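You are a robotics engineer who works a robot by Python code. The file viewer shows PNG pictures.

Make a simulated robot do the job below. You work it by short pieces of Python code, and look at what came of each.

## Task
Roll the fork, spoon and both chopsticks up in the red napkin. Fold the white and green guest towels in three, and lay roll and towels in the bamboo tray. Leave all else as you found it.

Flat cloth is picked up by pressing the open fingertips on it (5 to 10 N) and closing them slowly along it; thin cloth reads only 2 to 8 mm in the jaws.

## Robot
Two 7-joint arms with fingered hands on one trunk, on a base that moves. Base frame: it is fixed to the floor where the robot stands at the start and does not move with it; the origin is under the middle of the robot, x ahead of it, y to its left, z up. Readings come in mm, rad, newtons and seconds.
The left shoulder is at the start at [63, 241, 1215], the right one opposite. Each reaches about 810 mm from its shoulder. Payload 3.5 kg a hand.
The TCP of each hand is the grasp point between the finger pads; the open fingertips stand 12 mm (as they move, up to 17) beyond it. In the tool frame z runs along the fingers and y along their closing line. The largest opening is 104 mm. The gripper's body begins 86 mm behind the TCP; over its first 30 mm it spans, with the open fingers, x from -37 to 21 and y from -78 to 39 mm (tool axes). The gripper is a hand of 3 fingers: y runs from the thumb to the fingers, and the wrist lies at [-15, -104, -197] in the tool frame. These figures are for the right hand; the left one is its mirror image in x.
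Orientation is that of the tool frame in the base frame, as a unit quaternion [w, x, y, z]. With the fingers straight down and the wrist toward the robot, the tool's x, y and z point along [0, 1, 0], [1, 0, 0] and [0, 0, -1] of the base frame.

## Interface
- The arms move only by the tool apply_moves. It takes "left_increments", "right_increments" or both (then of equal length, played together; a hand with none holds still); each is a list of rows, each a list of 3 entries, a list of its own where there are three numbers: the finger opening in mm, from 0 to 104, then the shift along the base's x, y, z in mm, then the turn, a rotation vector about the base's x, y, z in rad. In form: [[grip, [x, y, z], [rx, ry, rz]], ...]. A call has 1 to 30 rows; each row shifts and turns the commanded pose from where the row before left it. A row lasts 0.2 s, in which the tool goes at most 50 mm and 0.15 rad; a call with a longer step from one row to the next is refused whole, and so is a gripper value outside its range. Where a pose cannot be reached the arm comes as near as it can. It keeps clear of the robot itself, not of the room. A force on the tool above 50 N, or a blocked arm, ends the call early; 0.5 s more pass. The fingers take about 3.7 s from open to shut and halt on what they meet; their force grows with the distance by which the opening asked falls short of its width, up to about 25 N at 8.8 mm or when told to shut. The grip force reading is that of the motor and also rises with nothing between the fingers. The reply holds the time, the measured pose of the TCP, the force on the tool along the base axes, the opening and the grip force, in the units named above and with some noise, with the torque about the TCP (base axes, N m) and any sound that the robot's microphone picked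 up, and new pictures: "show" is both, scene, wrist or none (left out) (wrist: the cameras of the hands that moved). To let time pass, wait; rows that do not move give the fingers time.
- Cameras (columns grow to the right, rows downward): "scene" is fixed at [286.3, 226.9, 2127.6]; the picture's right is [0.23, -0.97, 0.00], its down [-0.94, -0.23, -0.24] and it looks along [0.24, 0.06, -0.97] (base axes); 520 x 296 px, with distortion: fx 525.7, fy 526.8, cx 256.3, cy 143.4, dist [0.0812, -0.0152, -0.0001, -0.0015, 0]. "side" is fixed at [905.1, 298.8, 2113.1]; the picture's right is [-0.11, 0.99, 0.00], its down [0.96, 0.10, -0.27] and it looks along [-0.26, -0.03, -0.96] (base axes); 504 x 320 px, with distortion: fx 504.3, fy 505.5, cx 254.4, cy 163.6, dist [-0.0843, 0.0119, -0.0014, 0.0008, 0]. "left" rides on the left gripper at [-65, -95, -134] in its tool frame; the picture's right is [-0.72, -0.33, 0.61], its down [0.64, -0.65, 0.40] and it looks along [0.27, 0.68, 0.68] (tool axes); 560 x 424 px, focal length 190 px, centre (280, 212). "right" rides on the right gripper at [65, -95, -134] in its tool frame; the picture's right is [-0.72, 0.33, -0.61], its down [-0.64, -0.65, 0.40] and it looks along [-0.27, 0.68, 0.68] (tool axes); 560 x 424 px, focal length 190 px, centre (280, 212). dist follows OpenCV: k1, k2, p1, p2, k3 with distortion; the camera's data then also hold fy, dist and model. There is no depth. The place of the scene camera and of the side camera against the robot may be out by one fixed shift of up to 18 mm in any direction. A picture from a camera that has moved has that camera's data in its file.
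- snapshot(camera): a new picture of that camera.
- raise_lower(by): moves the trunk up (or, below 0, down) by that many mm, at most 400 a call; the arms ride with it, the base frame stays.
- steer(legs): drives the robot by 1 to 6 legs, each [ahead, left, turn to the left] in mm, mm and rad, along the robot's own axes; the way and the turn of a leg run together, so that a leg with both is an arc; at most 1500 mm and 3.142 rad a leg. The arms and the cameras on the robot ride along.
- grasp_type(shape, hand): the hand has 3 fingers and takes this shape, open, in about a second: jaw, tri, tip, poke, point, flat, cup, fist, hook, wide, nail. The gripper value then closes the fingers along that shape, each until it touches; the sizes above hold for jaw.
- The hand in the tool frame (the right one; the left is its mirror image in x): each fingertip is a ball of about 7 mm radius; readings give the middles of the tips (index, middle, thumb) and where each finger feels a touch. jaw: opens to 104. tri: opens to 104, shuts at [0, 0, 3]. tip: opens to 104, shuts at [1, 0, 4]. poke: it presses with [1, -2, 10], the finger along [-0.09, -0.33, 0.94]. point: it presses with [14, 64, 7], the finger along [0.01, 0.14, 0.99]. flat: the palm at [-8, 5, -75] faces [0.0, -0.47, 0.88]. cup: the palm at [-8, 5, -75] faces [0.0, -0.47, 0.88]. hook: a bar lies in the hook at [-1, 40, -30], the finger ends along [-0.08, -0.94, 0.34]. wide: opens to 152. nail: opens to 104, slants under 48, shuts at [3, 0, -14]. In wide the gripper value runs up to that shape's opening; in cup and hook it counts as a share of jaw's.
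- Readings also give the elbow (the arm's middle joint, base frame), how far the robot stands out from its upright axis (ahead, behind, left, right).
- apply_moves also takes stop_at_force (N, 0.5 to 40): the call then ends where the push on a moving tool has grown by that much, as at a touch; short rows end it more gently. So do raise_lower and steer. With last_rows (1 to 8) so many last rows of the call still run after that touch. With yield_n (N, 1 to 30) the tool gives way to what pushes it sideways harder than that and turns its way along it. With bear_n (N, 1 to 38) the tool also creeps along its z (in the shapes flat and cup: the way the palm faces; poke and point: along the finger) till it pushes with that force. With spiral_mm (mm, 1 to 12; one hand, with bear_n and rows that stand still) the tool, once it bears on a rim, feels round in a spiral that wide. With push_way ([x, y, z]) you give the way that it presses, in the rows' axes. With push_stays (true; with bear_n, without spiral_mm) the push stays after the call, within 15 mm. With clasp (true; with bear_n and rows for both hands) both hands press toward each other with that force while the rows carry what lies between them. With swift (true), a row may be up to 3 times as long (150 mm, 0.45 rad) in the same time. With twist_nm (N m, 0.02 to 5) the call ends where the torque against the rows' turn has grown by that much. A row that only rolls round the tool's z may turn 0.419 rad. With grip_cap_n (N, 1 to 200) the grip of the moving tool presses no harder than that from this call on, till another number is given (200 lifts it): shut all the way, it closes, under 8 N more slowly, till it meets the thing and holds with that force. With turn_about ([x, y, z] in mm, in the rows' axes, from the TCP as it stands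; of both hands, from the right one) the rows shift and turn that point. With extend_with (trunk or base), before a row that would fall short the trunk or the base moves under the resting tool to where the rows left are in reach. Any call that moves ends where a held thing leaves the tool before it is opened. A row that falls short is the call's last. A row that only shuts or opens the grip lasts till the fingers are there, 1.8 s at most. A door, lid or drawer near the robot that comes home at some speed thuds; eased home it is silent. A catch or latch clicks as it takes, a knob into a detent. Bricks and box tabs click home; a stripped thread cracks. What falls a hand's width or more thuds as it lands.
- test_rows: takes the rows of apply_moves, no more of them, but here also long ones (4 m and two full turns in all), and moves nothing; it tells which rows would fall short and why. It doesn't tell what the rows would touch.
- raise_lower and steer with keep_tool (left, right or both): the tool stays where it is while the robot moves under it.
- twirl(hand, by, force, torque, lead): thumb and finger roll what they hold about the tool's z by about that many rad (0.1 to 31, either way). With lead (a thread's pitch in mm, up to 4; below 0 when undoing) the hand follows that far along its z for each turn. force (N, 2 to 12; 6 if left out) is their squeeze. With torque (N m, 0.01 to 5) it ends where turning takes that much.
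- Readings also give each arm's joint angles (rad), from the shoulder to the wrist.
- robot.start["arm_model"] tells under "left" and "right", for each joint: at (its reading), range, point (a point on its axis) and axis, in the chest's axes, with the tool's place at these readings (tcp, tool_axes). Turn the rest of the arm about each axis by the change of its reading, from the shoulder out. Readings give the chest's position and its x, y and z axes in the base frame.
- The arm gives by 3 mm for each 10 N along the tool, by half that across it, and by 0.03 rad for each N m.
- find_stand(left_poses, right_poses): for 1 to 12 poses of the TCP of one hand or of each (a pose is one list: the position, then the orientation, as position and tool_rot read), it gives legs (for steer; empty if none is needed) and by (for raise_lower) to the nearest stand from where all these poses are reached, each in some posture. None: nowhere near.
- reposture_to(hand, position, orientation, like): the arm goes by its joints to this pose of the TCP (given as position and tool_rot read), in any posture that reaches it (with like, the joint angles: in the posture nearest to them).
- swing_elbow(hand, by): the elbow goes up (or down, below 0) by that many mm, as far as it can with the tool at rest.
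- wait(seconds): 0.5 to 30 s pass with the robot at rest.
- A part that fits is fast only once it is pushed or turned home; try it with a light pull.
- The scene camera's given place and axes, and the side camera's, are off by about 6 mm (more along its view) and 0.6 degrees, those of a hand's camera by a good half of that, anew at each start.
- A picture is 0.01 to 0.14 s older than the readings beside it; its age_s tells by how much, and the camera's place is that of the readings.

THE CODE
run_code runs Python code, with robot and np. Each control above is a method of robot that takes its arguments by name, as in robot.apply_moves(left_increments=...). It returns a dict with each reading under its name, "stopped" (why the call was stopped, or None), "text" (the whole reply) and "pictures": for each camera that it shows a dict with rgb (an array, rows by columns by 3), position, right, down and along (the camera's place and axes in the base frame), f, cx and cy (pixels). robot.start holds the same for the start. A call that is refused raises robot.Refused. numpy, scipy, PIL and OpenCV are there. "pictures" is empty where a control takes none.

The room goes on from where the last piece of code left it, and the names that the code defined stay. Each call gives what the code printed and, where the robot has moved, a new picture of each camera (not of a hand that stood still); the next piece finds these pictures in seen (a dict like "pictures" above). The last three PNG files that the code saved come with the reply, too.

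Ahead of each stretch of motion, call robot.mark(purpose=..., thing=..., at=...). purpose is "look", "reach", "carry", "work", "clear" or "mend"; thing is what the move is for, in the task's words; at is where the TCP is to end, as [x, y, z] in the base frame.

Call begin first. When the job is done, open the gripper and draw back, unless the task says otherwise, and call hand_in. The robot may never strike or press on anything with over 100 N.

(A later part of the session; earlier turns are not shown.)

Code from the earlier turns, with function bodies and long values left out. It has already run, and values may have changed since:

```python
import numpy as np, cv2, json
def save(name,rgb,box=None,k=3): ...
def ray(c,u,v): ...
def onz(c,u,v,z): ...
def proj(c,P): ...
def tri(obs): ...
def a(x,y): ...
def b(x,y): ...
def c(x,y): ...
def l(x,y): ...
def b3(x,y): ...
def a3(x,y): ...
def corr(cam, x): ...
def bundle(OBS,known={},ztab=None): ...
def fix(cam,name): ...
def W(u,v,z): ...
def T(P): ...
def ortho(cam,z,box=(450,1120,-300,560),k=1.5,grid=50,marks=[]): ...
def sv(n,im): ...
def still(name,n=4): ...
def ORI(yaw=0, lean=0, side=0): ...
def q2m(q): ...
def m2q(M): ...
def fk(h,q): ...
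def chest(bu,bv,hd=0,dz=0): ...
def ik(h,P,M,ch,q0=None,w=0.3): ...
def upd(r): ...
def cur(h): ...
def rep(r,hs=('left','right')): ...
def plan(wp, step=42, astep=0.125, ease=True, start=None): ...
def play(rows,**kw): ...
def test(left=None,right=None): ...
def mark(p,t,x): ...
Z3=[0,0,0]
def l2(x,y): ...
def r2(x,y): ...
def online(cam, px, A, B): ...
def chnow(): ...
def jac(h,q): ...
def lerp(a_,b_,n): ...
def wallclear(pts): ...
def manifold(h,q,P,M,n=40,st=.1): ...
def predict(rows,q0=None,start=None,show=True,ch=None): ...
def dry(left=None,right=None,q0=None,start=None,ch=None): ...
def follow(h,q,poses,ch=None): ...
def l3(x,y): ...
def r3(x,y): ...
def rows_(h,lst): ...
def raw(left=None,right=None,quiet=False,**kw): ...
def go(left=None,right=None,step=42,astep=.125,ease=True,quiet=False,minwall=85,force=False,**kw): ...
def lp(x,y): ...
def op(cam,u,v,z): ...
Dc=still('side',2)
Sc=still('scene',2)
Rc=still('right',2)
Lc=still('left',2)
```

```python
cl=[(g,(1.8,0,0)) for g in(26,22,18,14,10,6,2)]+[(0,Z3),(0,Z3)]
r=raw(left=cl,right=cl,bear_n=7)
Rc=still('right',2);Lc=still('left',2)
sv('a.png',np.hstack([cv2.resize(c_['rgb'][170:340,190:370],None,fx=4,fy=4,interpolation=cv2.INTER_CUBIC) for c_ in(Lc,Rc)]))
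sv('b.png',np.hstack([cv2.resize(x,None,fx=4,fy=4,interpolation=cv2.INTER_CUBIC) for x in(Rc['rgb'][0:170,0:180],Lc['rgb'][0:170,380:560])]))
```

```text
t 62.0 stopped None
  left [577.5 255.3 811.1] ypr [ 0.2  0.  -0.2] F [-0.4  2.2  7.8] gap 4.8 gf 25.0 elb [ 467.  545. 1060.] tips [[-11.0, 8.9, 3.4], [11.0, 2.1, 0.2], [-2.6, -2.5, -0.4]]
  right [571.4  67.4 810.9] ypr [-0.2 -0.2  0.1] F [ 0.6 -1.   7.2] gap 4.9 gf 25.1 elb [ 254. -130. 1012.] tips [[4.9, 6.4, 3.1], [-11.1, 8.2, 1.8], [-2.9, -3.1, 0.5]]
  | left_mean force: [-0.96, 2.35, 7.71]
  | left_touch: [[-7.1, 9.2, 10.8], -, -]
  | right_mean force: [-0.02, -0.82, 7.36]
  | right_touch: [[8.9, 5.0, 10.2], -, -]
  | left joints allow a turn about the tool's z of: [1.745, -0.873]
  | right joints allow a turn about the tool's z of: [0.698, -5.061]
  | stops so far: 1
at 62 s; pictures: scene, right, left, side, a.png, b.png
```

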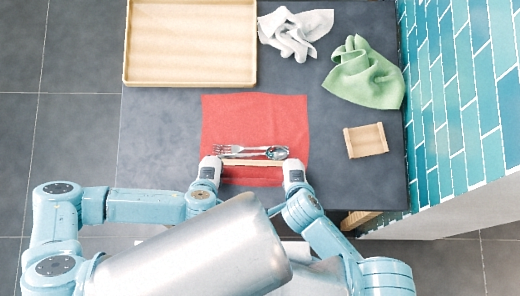

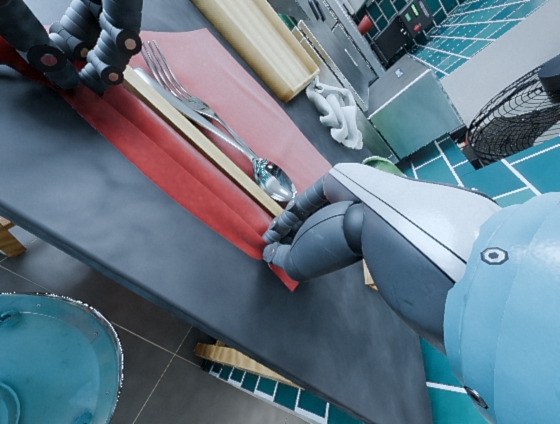

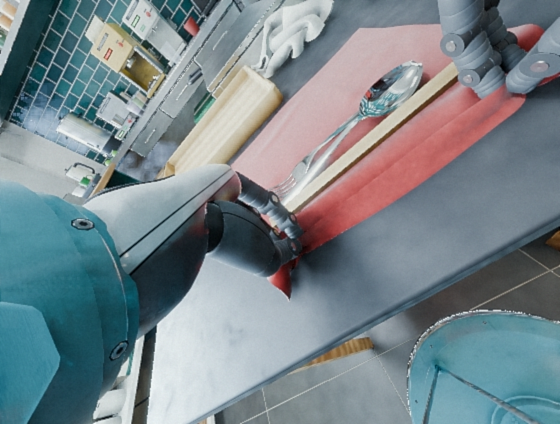

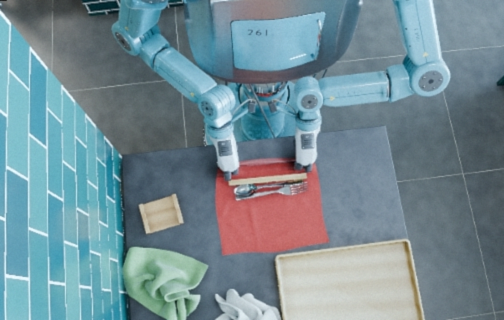

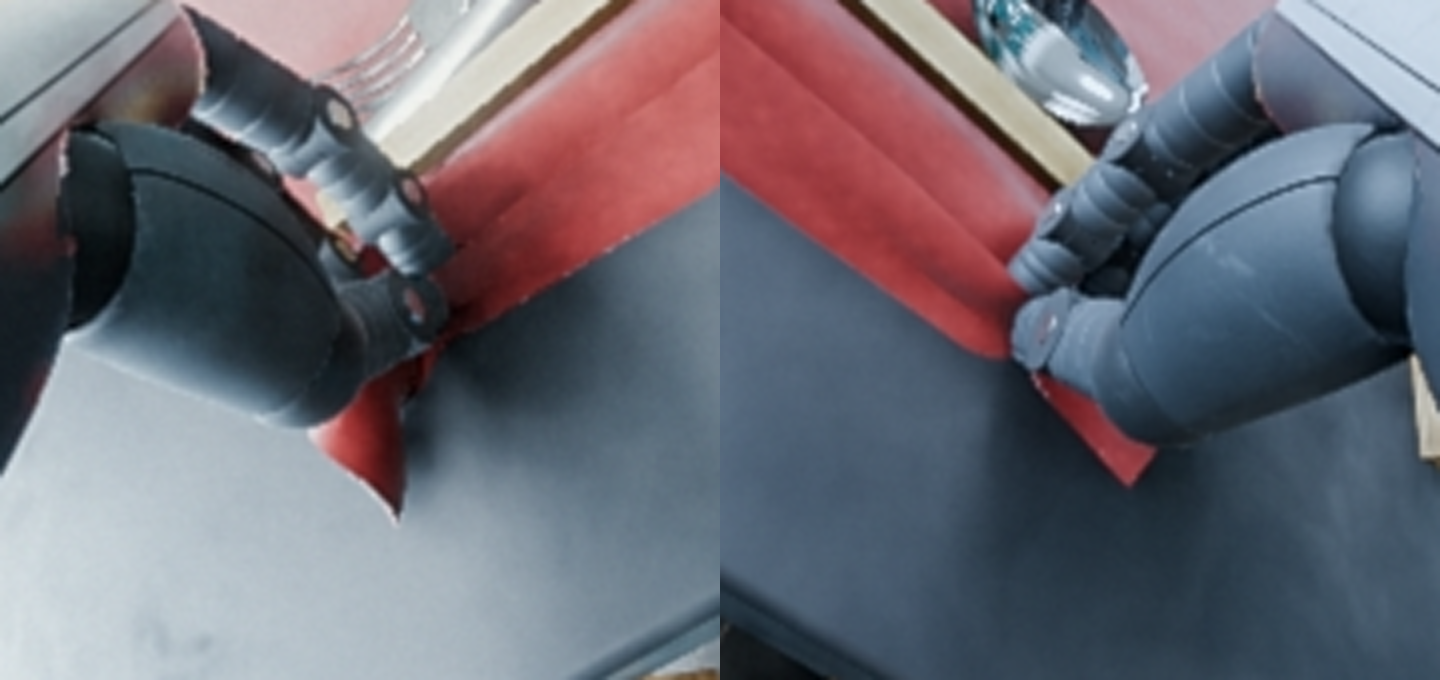

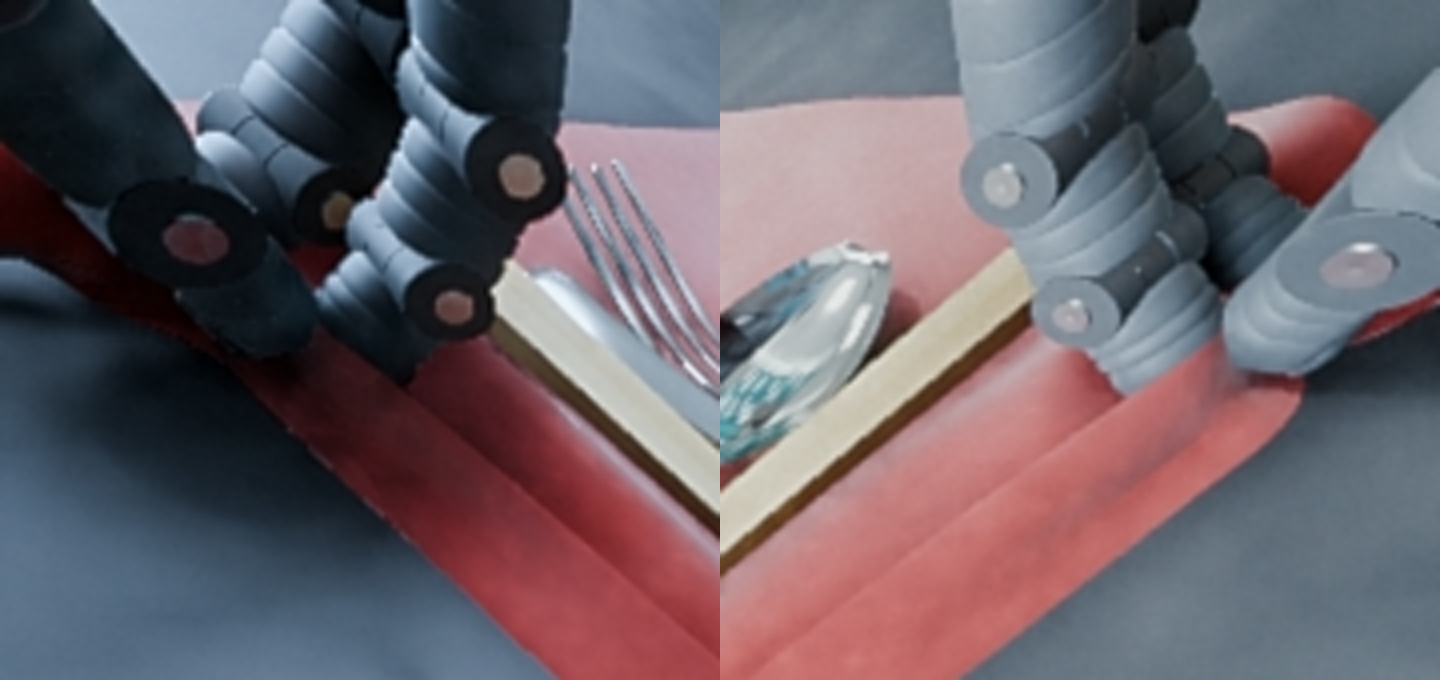

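```python
def both(seq,vl,vr,dl=(0,0,0),dr=(0,0,0)):
    # seq: (u,z,lean,side,grip); side>0 leans the bodies outward
    L_=[((u+dl[0],vl+dl[1],z+dl[2]),(0,le,-sd),g) for u,z,le,sd,g in seq]
    R_=[((u+dr[0],vr+dr[1],z+dr[2]),(0,le,sd),g) for u,z,le,sd,g in seq]
    return dict(left=L_,right=R_)
def look(box=(500,830,-10,340),z=810,k=3,cams=('side','scene')):
    global Dc,Sc,Lc,Rc
    Dc=still('side',2);Sc=still('scene',2);Lc=still('left',2);Rc=still('right',2)
    sv('a.png',np.hstack([ortho({'side':Dc,'scene':Sc,'left':Lc,'right':Rc}[c_],z,box,k,50) for c_ in cams]))
    save('b.png',Lc['rgb'],(150,0,560,380),3);save('c.png',Rc['rgb'],(0,0,410,380),3)
mark('work','red napkin',(590,256,850))
r=go(**both([(577,826,3,0,0),(590,850,15,0,0)],255.5,67.5,dl=(2,0,0),dr=(-3,0,0)),step=12,astep=.07)
look(k=2)
```

```text
pred left wall 509 err 0.3 minelbz 1063 minwrz 1017 lim j5 0.46 elb [ 498.  547. 1084.] q [ 0.79  0.45 -1.49  1.97  0.37 -1.55  1.48]
  pred right wall 205 err 0.2 minelbz 1002 minwrz 1017 lim j3 0.37 elb [ 319. -110. 1002.] q [ 0.02  0.28 -0.56  2.11 -0.   -1.6   0.62]
t 63.7 stopped None
  left [590.6 255.8 846.7] ypr [-0.4 15.3  0.2] F [-0.9  1.1 -0.2] gap 0.0 gf 24.4 elb [ 496.  546. 1082.] tips [[-7.0, 11.4, 5.2], [10.1, -1.6, 0.0], [-4.6, 0.3, -0.3]]
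  right [586.7  67.7 846.8] ypr [-0.  15.3 -0.1] F [-0.   1.1  0.4] gap 1.1 gf 24.6 elb [ 318. -108. 1001.] tips [[7.8, 3.9, 1.7], [-12.2, 9.2, 3.9], [-3.6, 1.5, 0.3]]
  | left joints allow a turn about the tool's z of: [4.014, -1.745]
  | right joints allow a turn about the tool's z of: [0.873, -4.014]
  | stops so far: 1
at 64 s; pictures: scene, right, left, side, a.png, b.png, c.png
```

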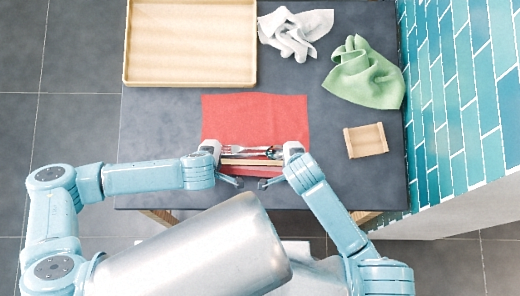

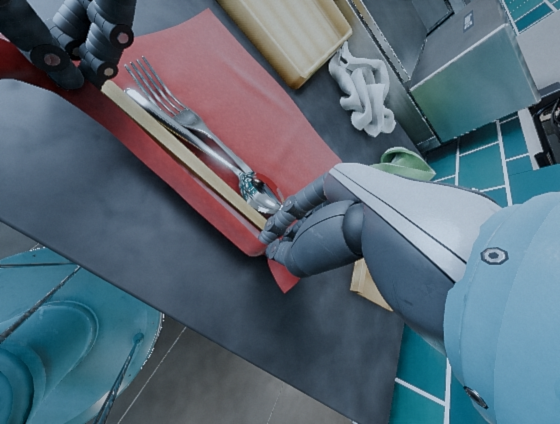

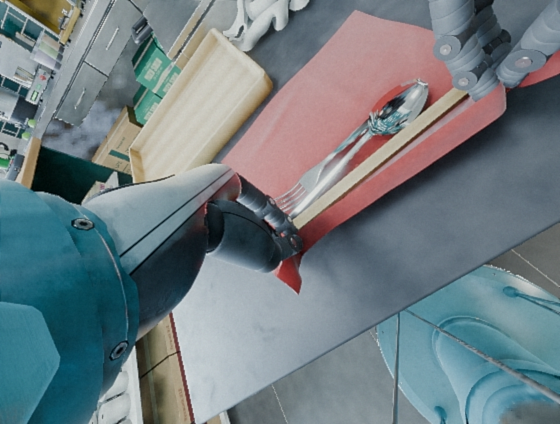

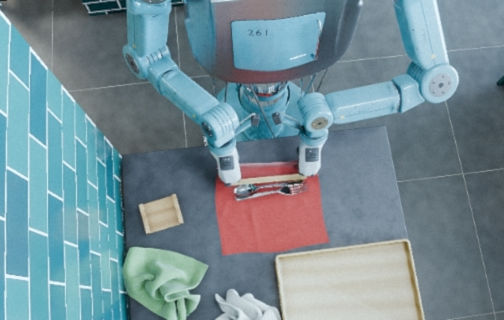

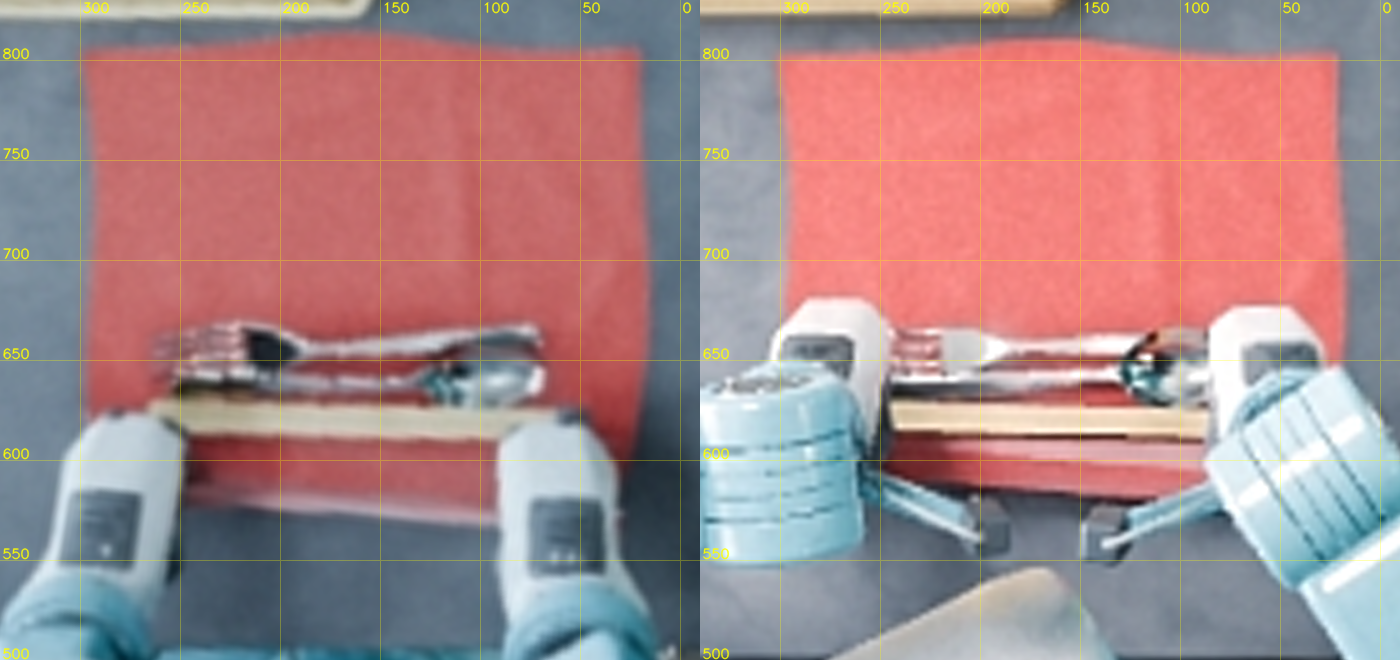

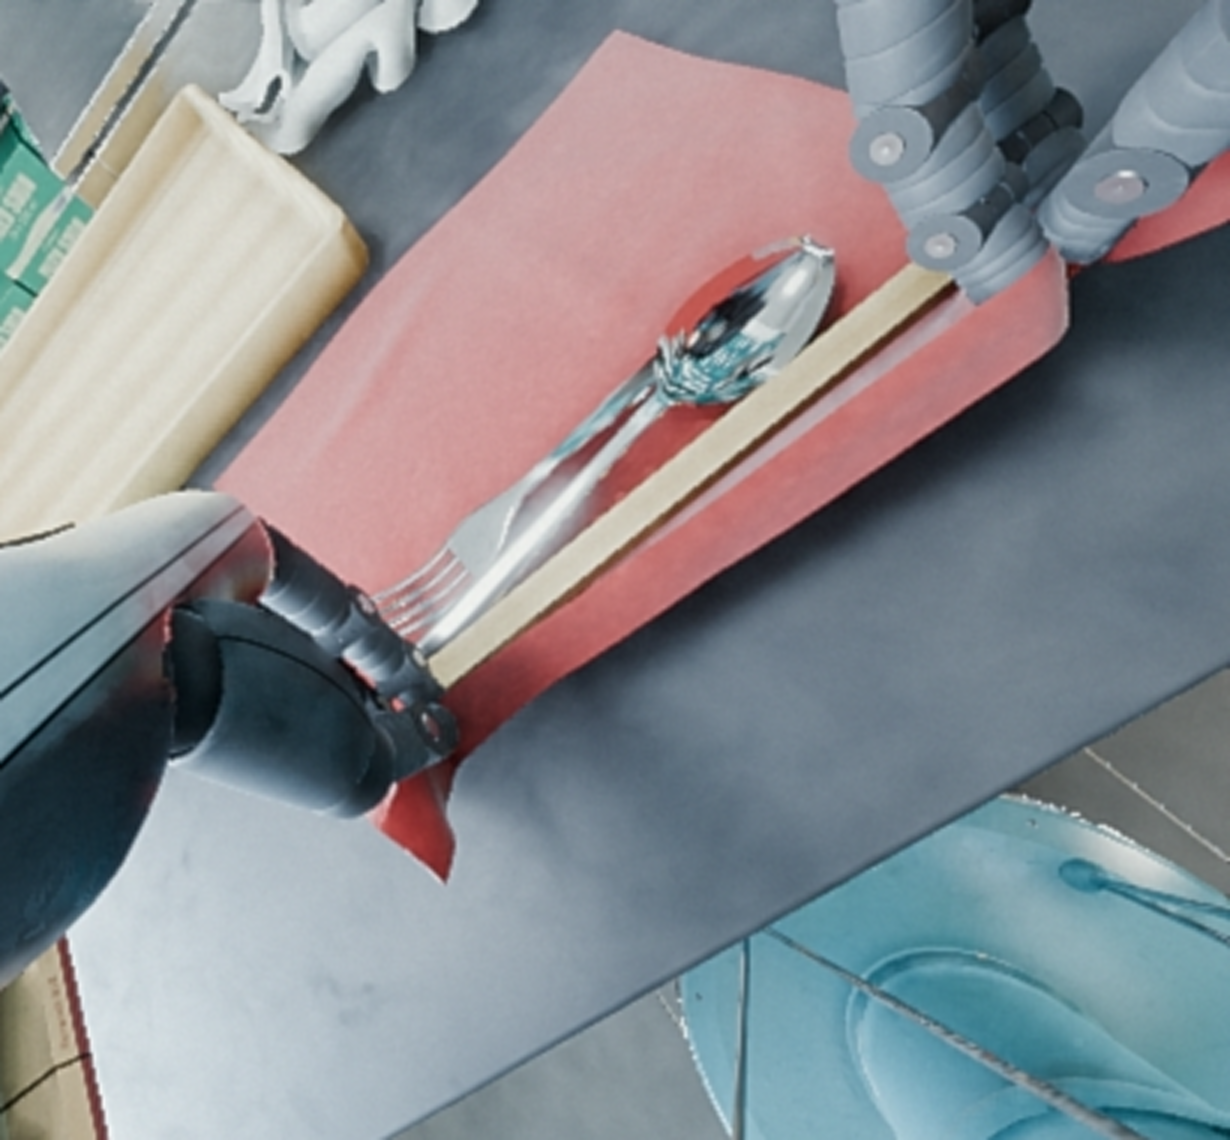

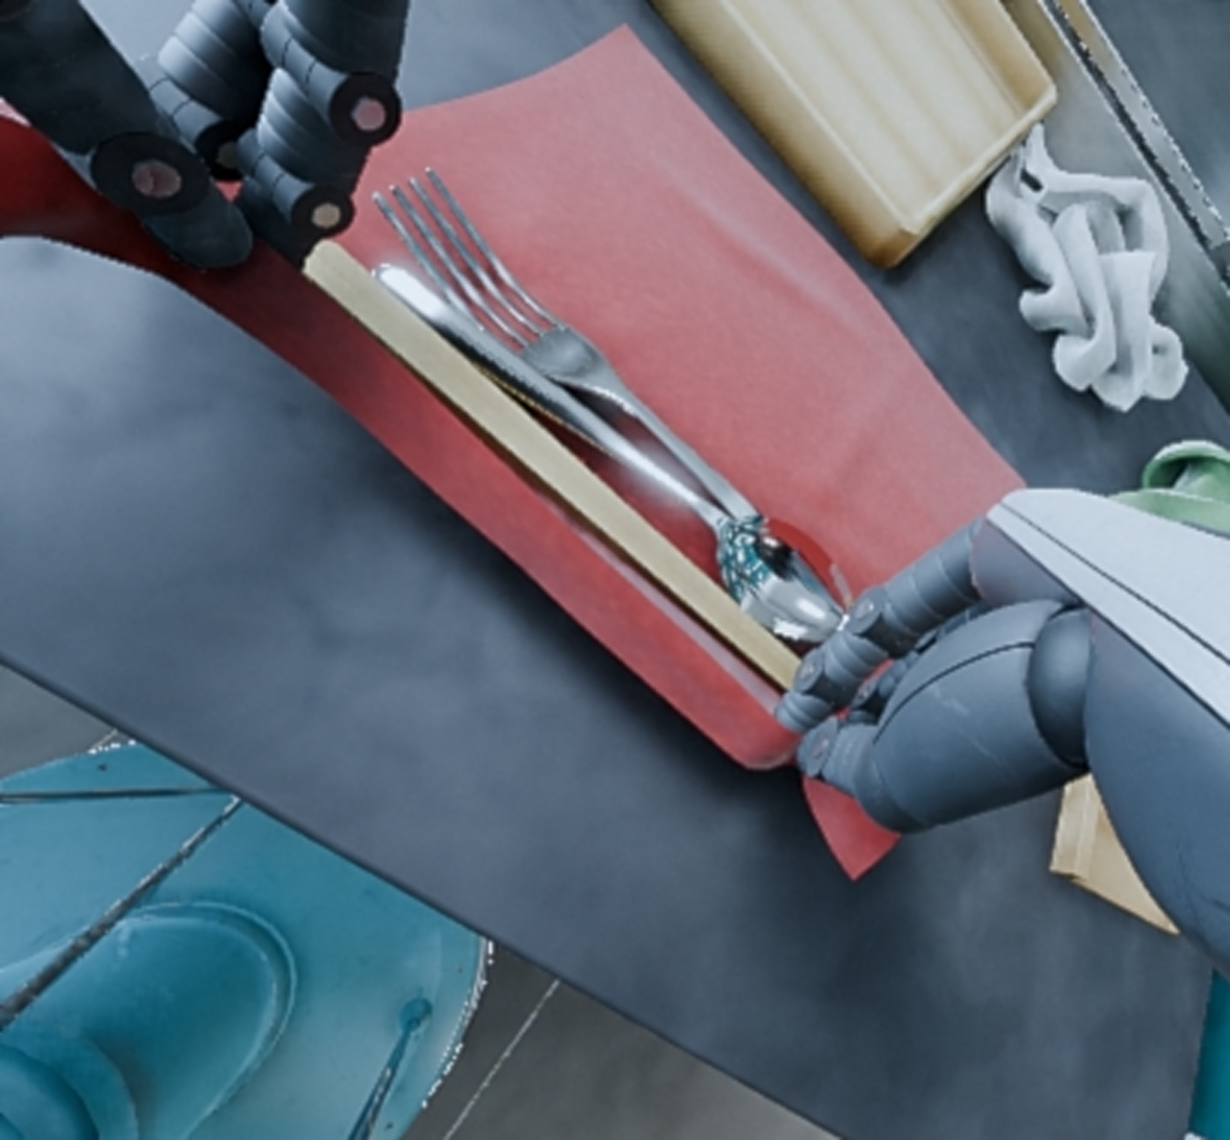

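```python
mark('work','red napkin',(655,256,862))
r=go(**both([(615,868,33,0,0),(655,864,55,0,0)],255.5,67.5,dl=(2,0,0),dr=(-2,0,0)),step=10,astep=.07)
look(k=2)
```

```text
pred left wall 509 err 0.3 minelbz 1085 minwrz 1063 lim j5 0.38 elb [ 557.  456. 1123.] q [ 1.    0.14 -1.24  1.02  1.15 -1.63  0.81]
  pred right wall 181 err 0.2 minelbz 1001 minwrz 1063 lim j5 0.02 elb [ 493.  -48. 1057.] q [ 0.64  0.07 -0.46  1.19  0.43 -1.98  0.43]
t 66.7 stopped None
  left [656.6 254.8 863.9] ypr [ 0.  55.1 -0.3] F [-0.1  4.2 -1.1] gap 0.0 gf 25.0 elb [ 558.  455. 1124.] tips [[-6.6, 12.6, 5.0], [10.1, -1.6, 0.0], [-4.5, 0.4, -0.3]]
  right [652.2  67.7 864.1] ypr [ 0.6 54.7  0.1] F [-1.4  1.   1.4] gap 0.9 gf 25.0 elb [ 504.  -74. 1068.] tips [[7.8, 3.9, 1.7], [-13.5, 8.6, 5.0], [-2.6, 0.7, -0.8]]
  | left joints allow a turn about the tool's z of: [1.047, -0.698]
  | right joints allow a turn about the tool's z of: [1.047, -1.222]
  | stops so far: 1
at 67 s; pictures: scene, right, left, side, a.png, b.png, c.png
```

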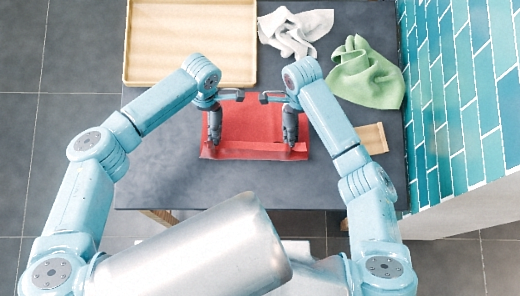

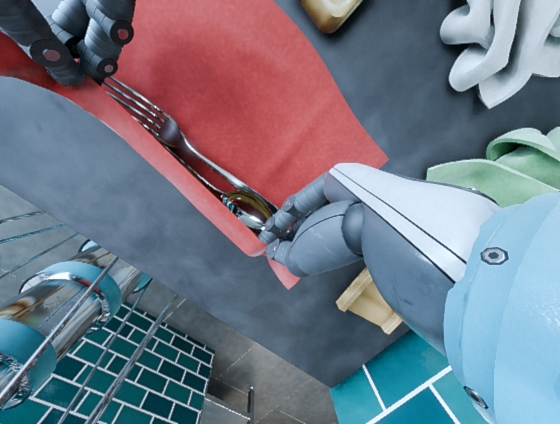

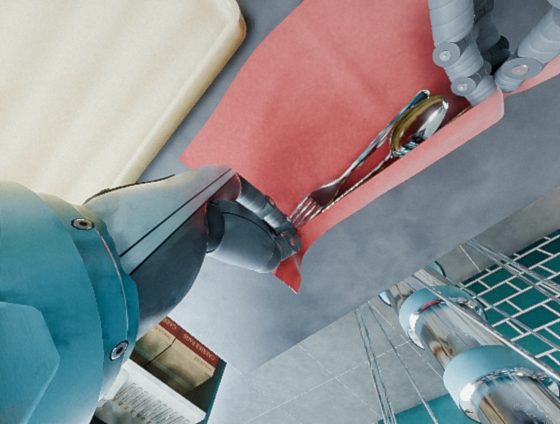

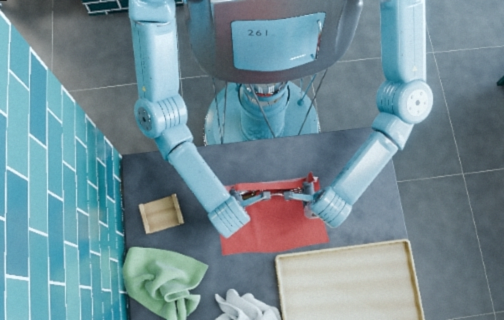

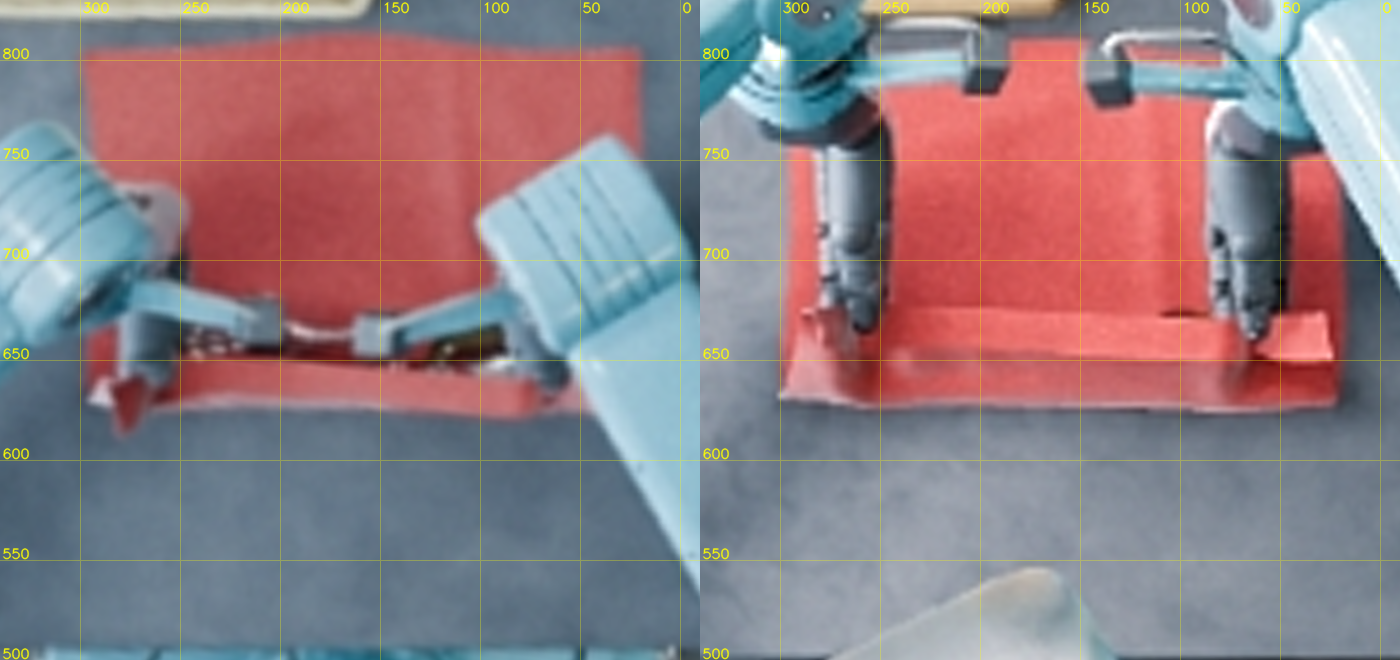

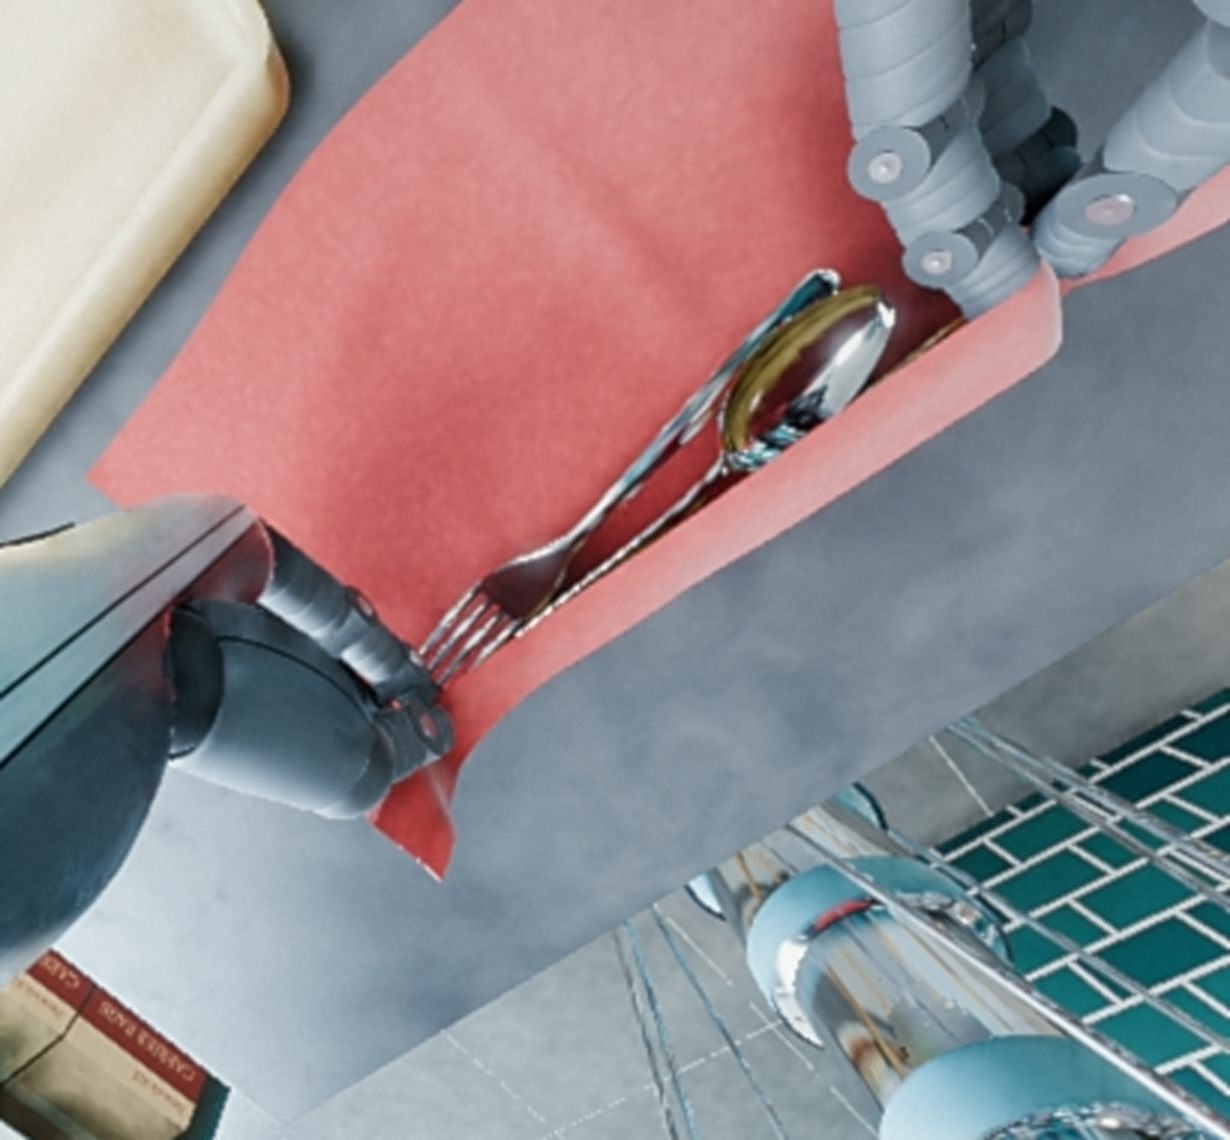

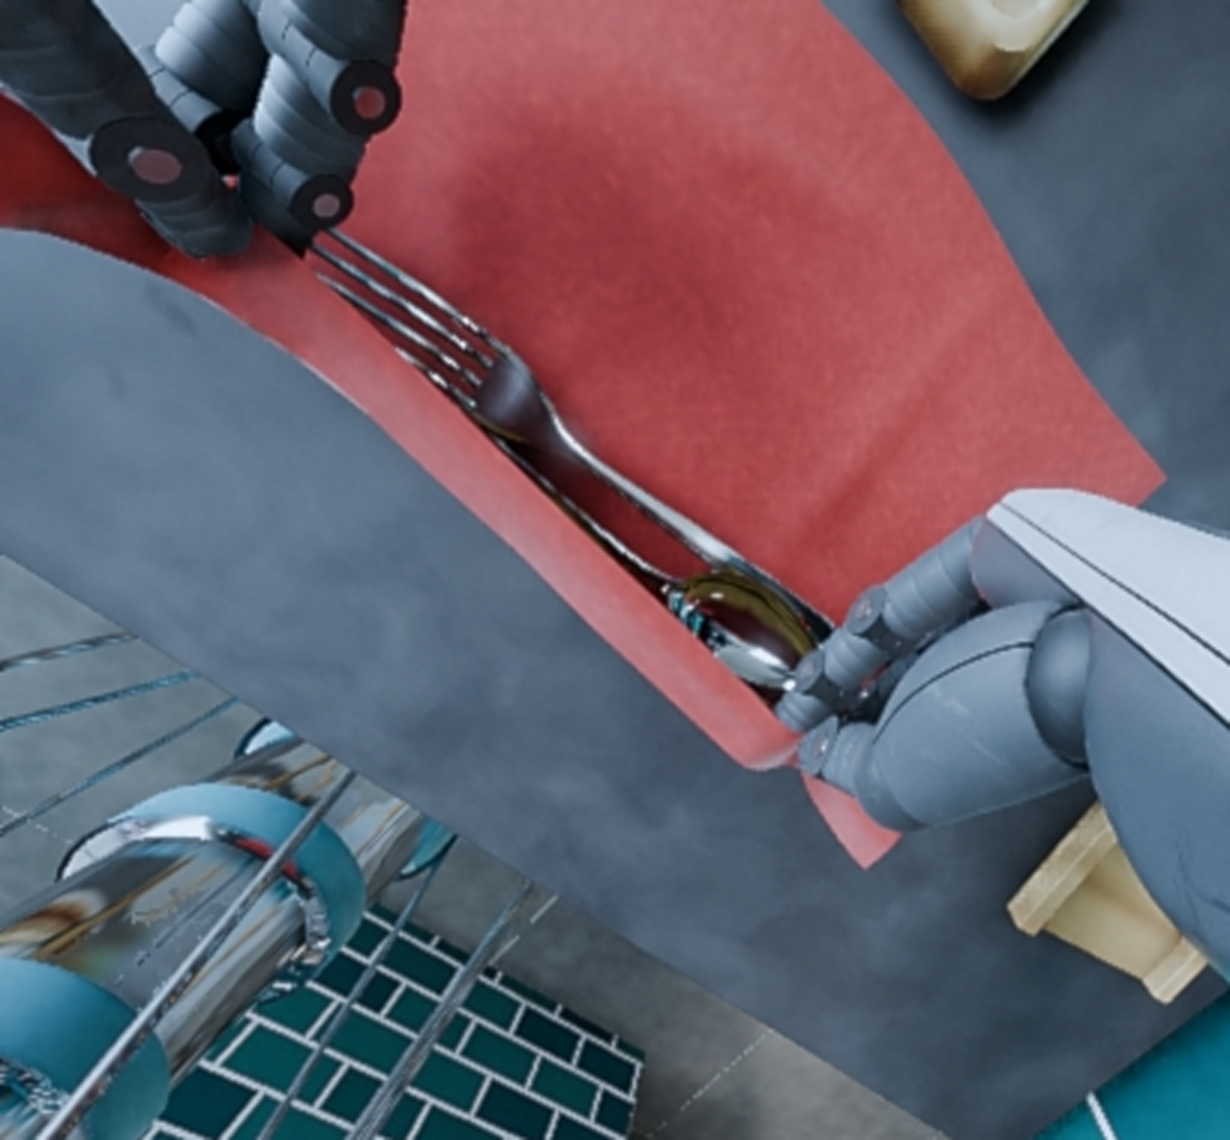

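```python
mark('work','red napkin',(686,256,829))
r=go(**both([(675,849,63,0,0),(686,829,67,0,0)],255.5,67.5,dl=(1,0,0),dr=(-1,0,0)),step=9,astep=.06)
look(k=2)
```

```text
pred left wall 509 err 25.5 minelbz 1127 minwrz 1022 lim j3 0.12 elb [ 562.  352. 1156.] q [ 1.1  -0.21 -1.27  0.15  1.26 -1.52  0.36]
  pred right wall 170 err 13.4 minelbz 1073 minwrz 1013 lim j5 0.11 elb [ 567.    3. 1145.] q [ 1.03 -0.08 -0.69  0.23  0.68 -1.63  0.23]
Traceback (most recent call last):
  File "code43", line 3, in <module>
    r=go(**both([(675,849,63,0,0),(686,829,67,0,0)],255.5,67.5,dl=(1,0,0),dr=(-1,0,0)),step=9,astep=.06)
  File "code24", line 10, in go
    if 'every row is in reach' not in t_ and not force: raise Exception(t_)
                                                        ^^^^^^^^^^^^^^^^^^^
Exception: left hand would fall short: row 4, 5, 6, 7 (row 4: the arm is stretched; short by 6.0 mm and 0.035 rad; the last pose is in reach with the trunk moved by -150.0 mm; with extend_with the robot looks for a place from which the rows are in reach)
right hand would fall short: row 5, 6, 7 (row 5: the arm is stretched; short by 4.0 mm and 0.017 rad; the last pose is in reach with the trunk moved by -100.0 mm; with extend_with the robot looks for a place from which the rows are in reach)
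left fingertips at the last pose, as now bent (base frame): [[612.0, 402.0, 816.0], [607.0, 417.0, 830.0], [611.0, 404.0, 828.0]]
right fingertips at the last pose, as now bent (base frame): [[650.0, 231.0, 826.0], [655.0, 211.0, 819.0], [654.0, 221.0, 829.0]]
at 67 s; pictures: scene, side
```

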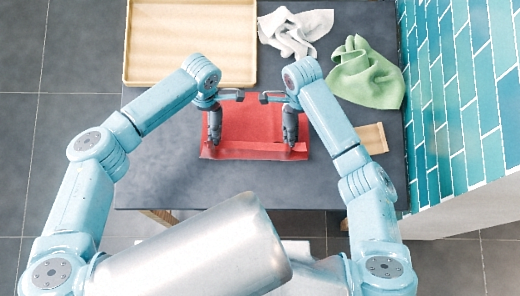

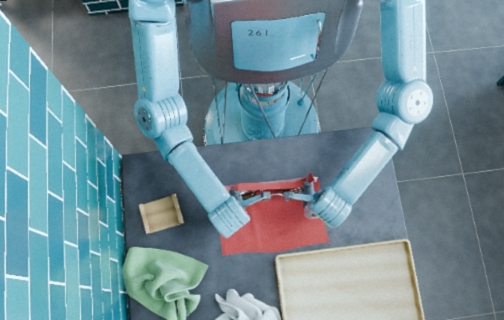

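```python
def ok(left=None,right=None):
    wp={h:w for h,w in(('left',left),('right',right)) if w}
    rows=plan(wp,ease=False)
    t_=robot.test_rows(**rows)['text'];return 'every row is in reach' in t_,t_[:230]
for le in(50,53,56,59): print(le,ok(**both([(675,849,55,0,0),(686,829,le,0,0)],255.5,67.5))[0])
for u in(600,620,640):
    for le in(60,70,80): print(u,le,ok(**both([(u,830,le,15,0)],222,105))[0])
```

```text
50 True
53 True
56 True
59 False
600 60 True
600 70 True
600 80 True
620 60 True
620 70 True
620 80 False
640 60 True
640 70 True
640 80 False
at 67 s; pictures: scene, side
```

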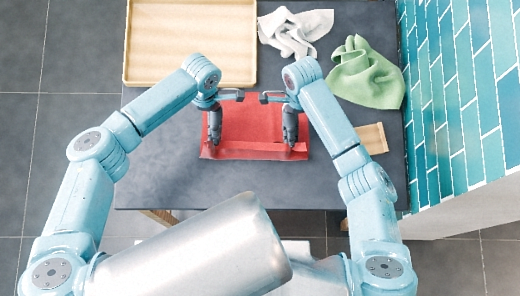

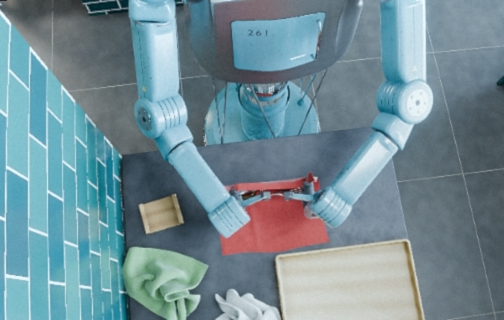

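```python
mark('work','red napkin',(686,256,826))
r=go(**both([(675,848,54,0,0),(686,826,53,0,0)],255.5,67.5,dl=(1,0,0),dr=(-1,0,0)),step=9,astep=.06)
look(k=2)
```

```text
pred left wall 509 err 0.3 minelbz 1125 minwrz 1028 lim j1 0.38 elb [ 560.  408. 1131.] q [ 1.03 -0.02 -1.26  0.62  1.13 -1.48  0.61]
  pred right wall 166 err 0.3 minelbz 1070 minwrz 1028 lim j5 0.11 elb [ 526.  -50. 1086.] q [ 0.79  0.09 -0.68  0.87  0.61 -1.71  0.43]
t 68.9 stopped None
  left [687.3 255.6 826.1] ypr [ 0.2 53.1  0.1] F [ 0.4  3.2 -0.5] gap 0.0 gf 25.3 elb [ 561.  407. 1131.] tips [[-6.6, 12.6, 5.0], [10.1, -1.6, 0.0], [-4.5, 0.4, -0.3]]
  right [685.5  67.5 825.8] ypr [-0.2 53.2  0.1] F [-1.3  2.4  1.6] gap 0.9 gf 25.0 elb [ 532.  -59. 1092.] tips [[7.8, 3.9, 1.7], [-13.5, 8.6, 5.0], [-2.6, 0.7, -0.8]]
  | left joints allow a turn about the tool's z of: [0.524, -0.349]
  | right joints allow a turn about the tool's z of: [0.698, -0.698]
  | stops so far: 1
at 69 s; pictures: scene, right, left, side, a.png, b.png, c.png
```

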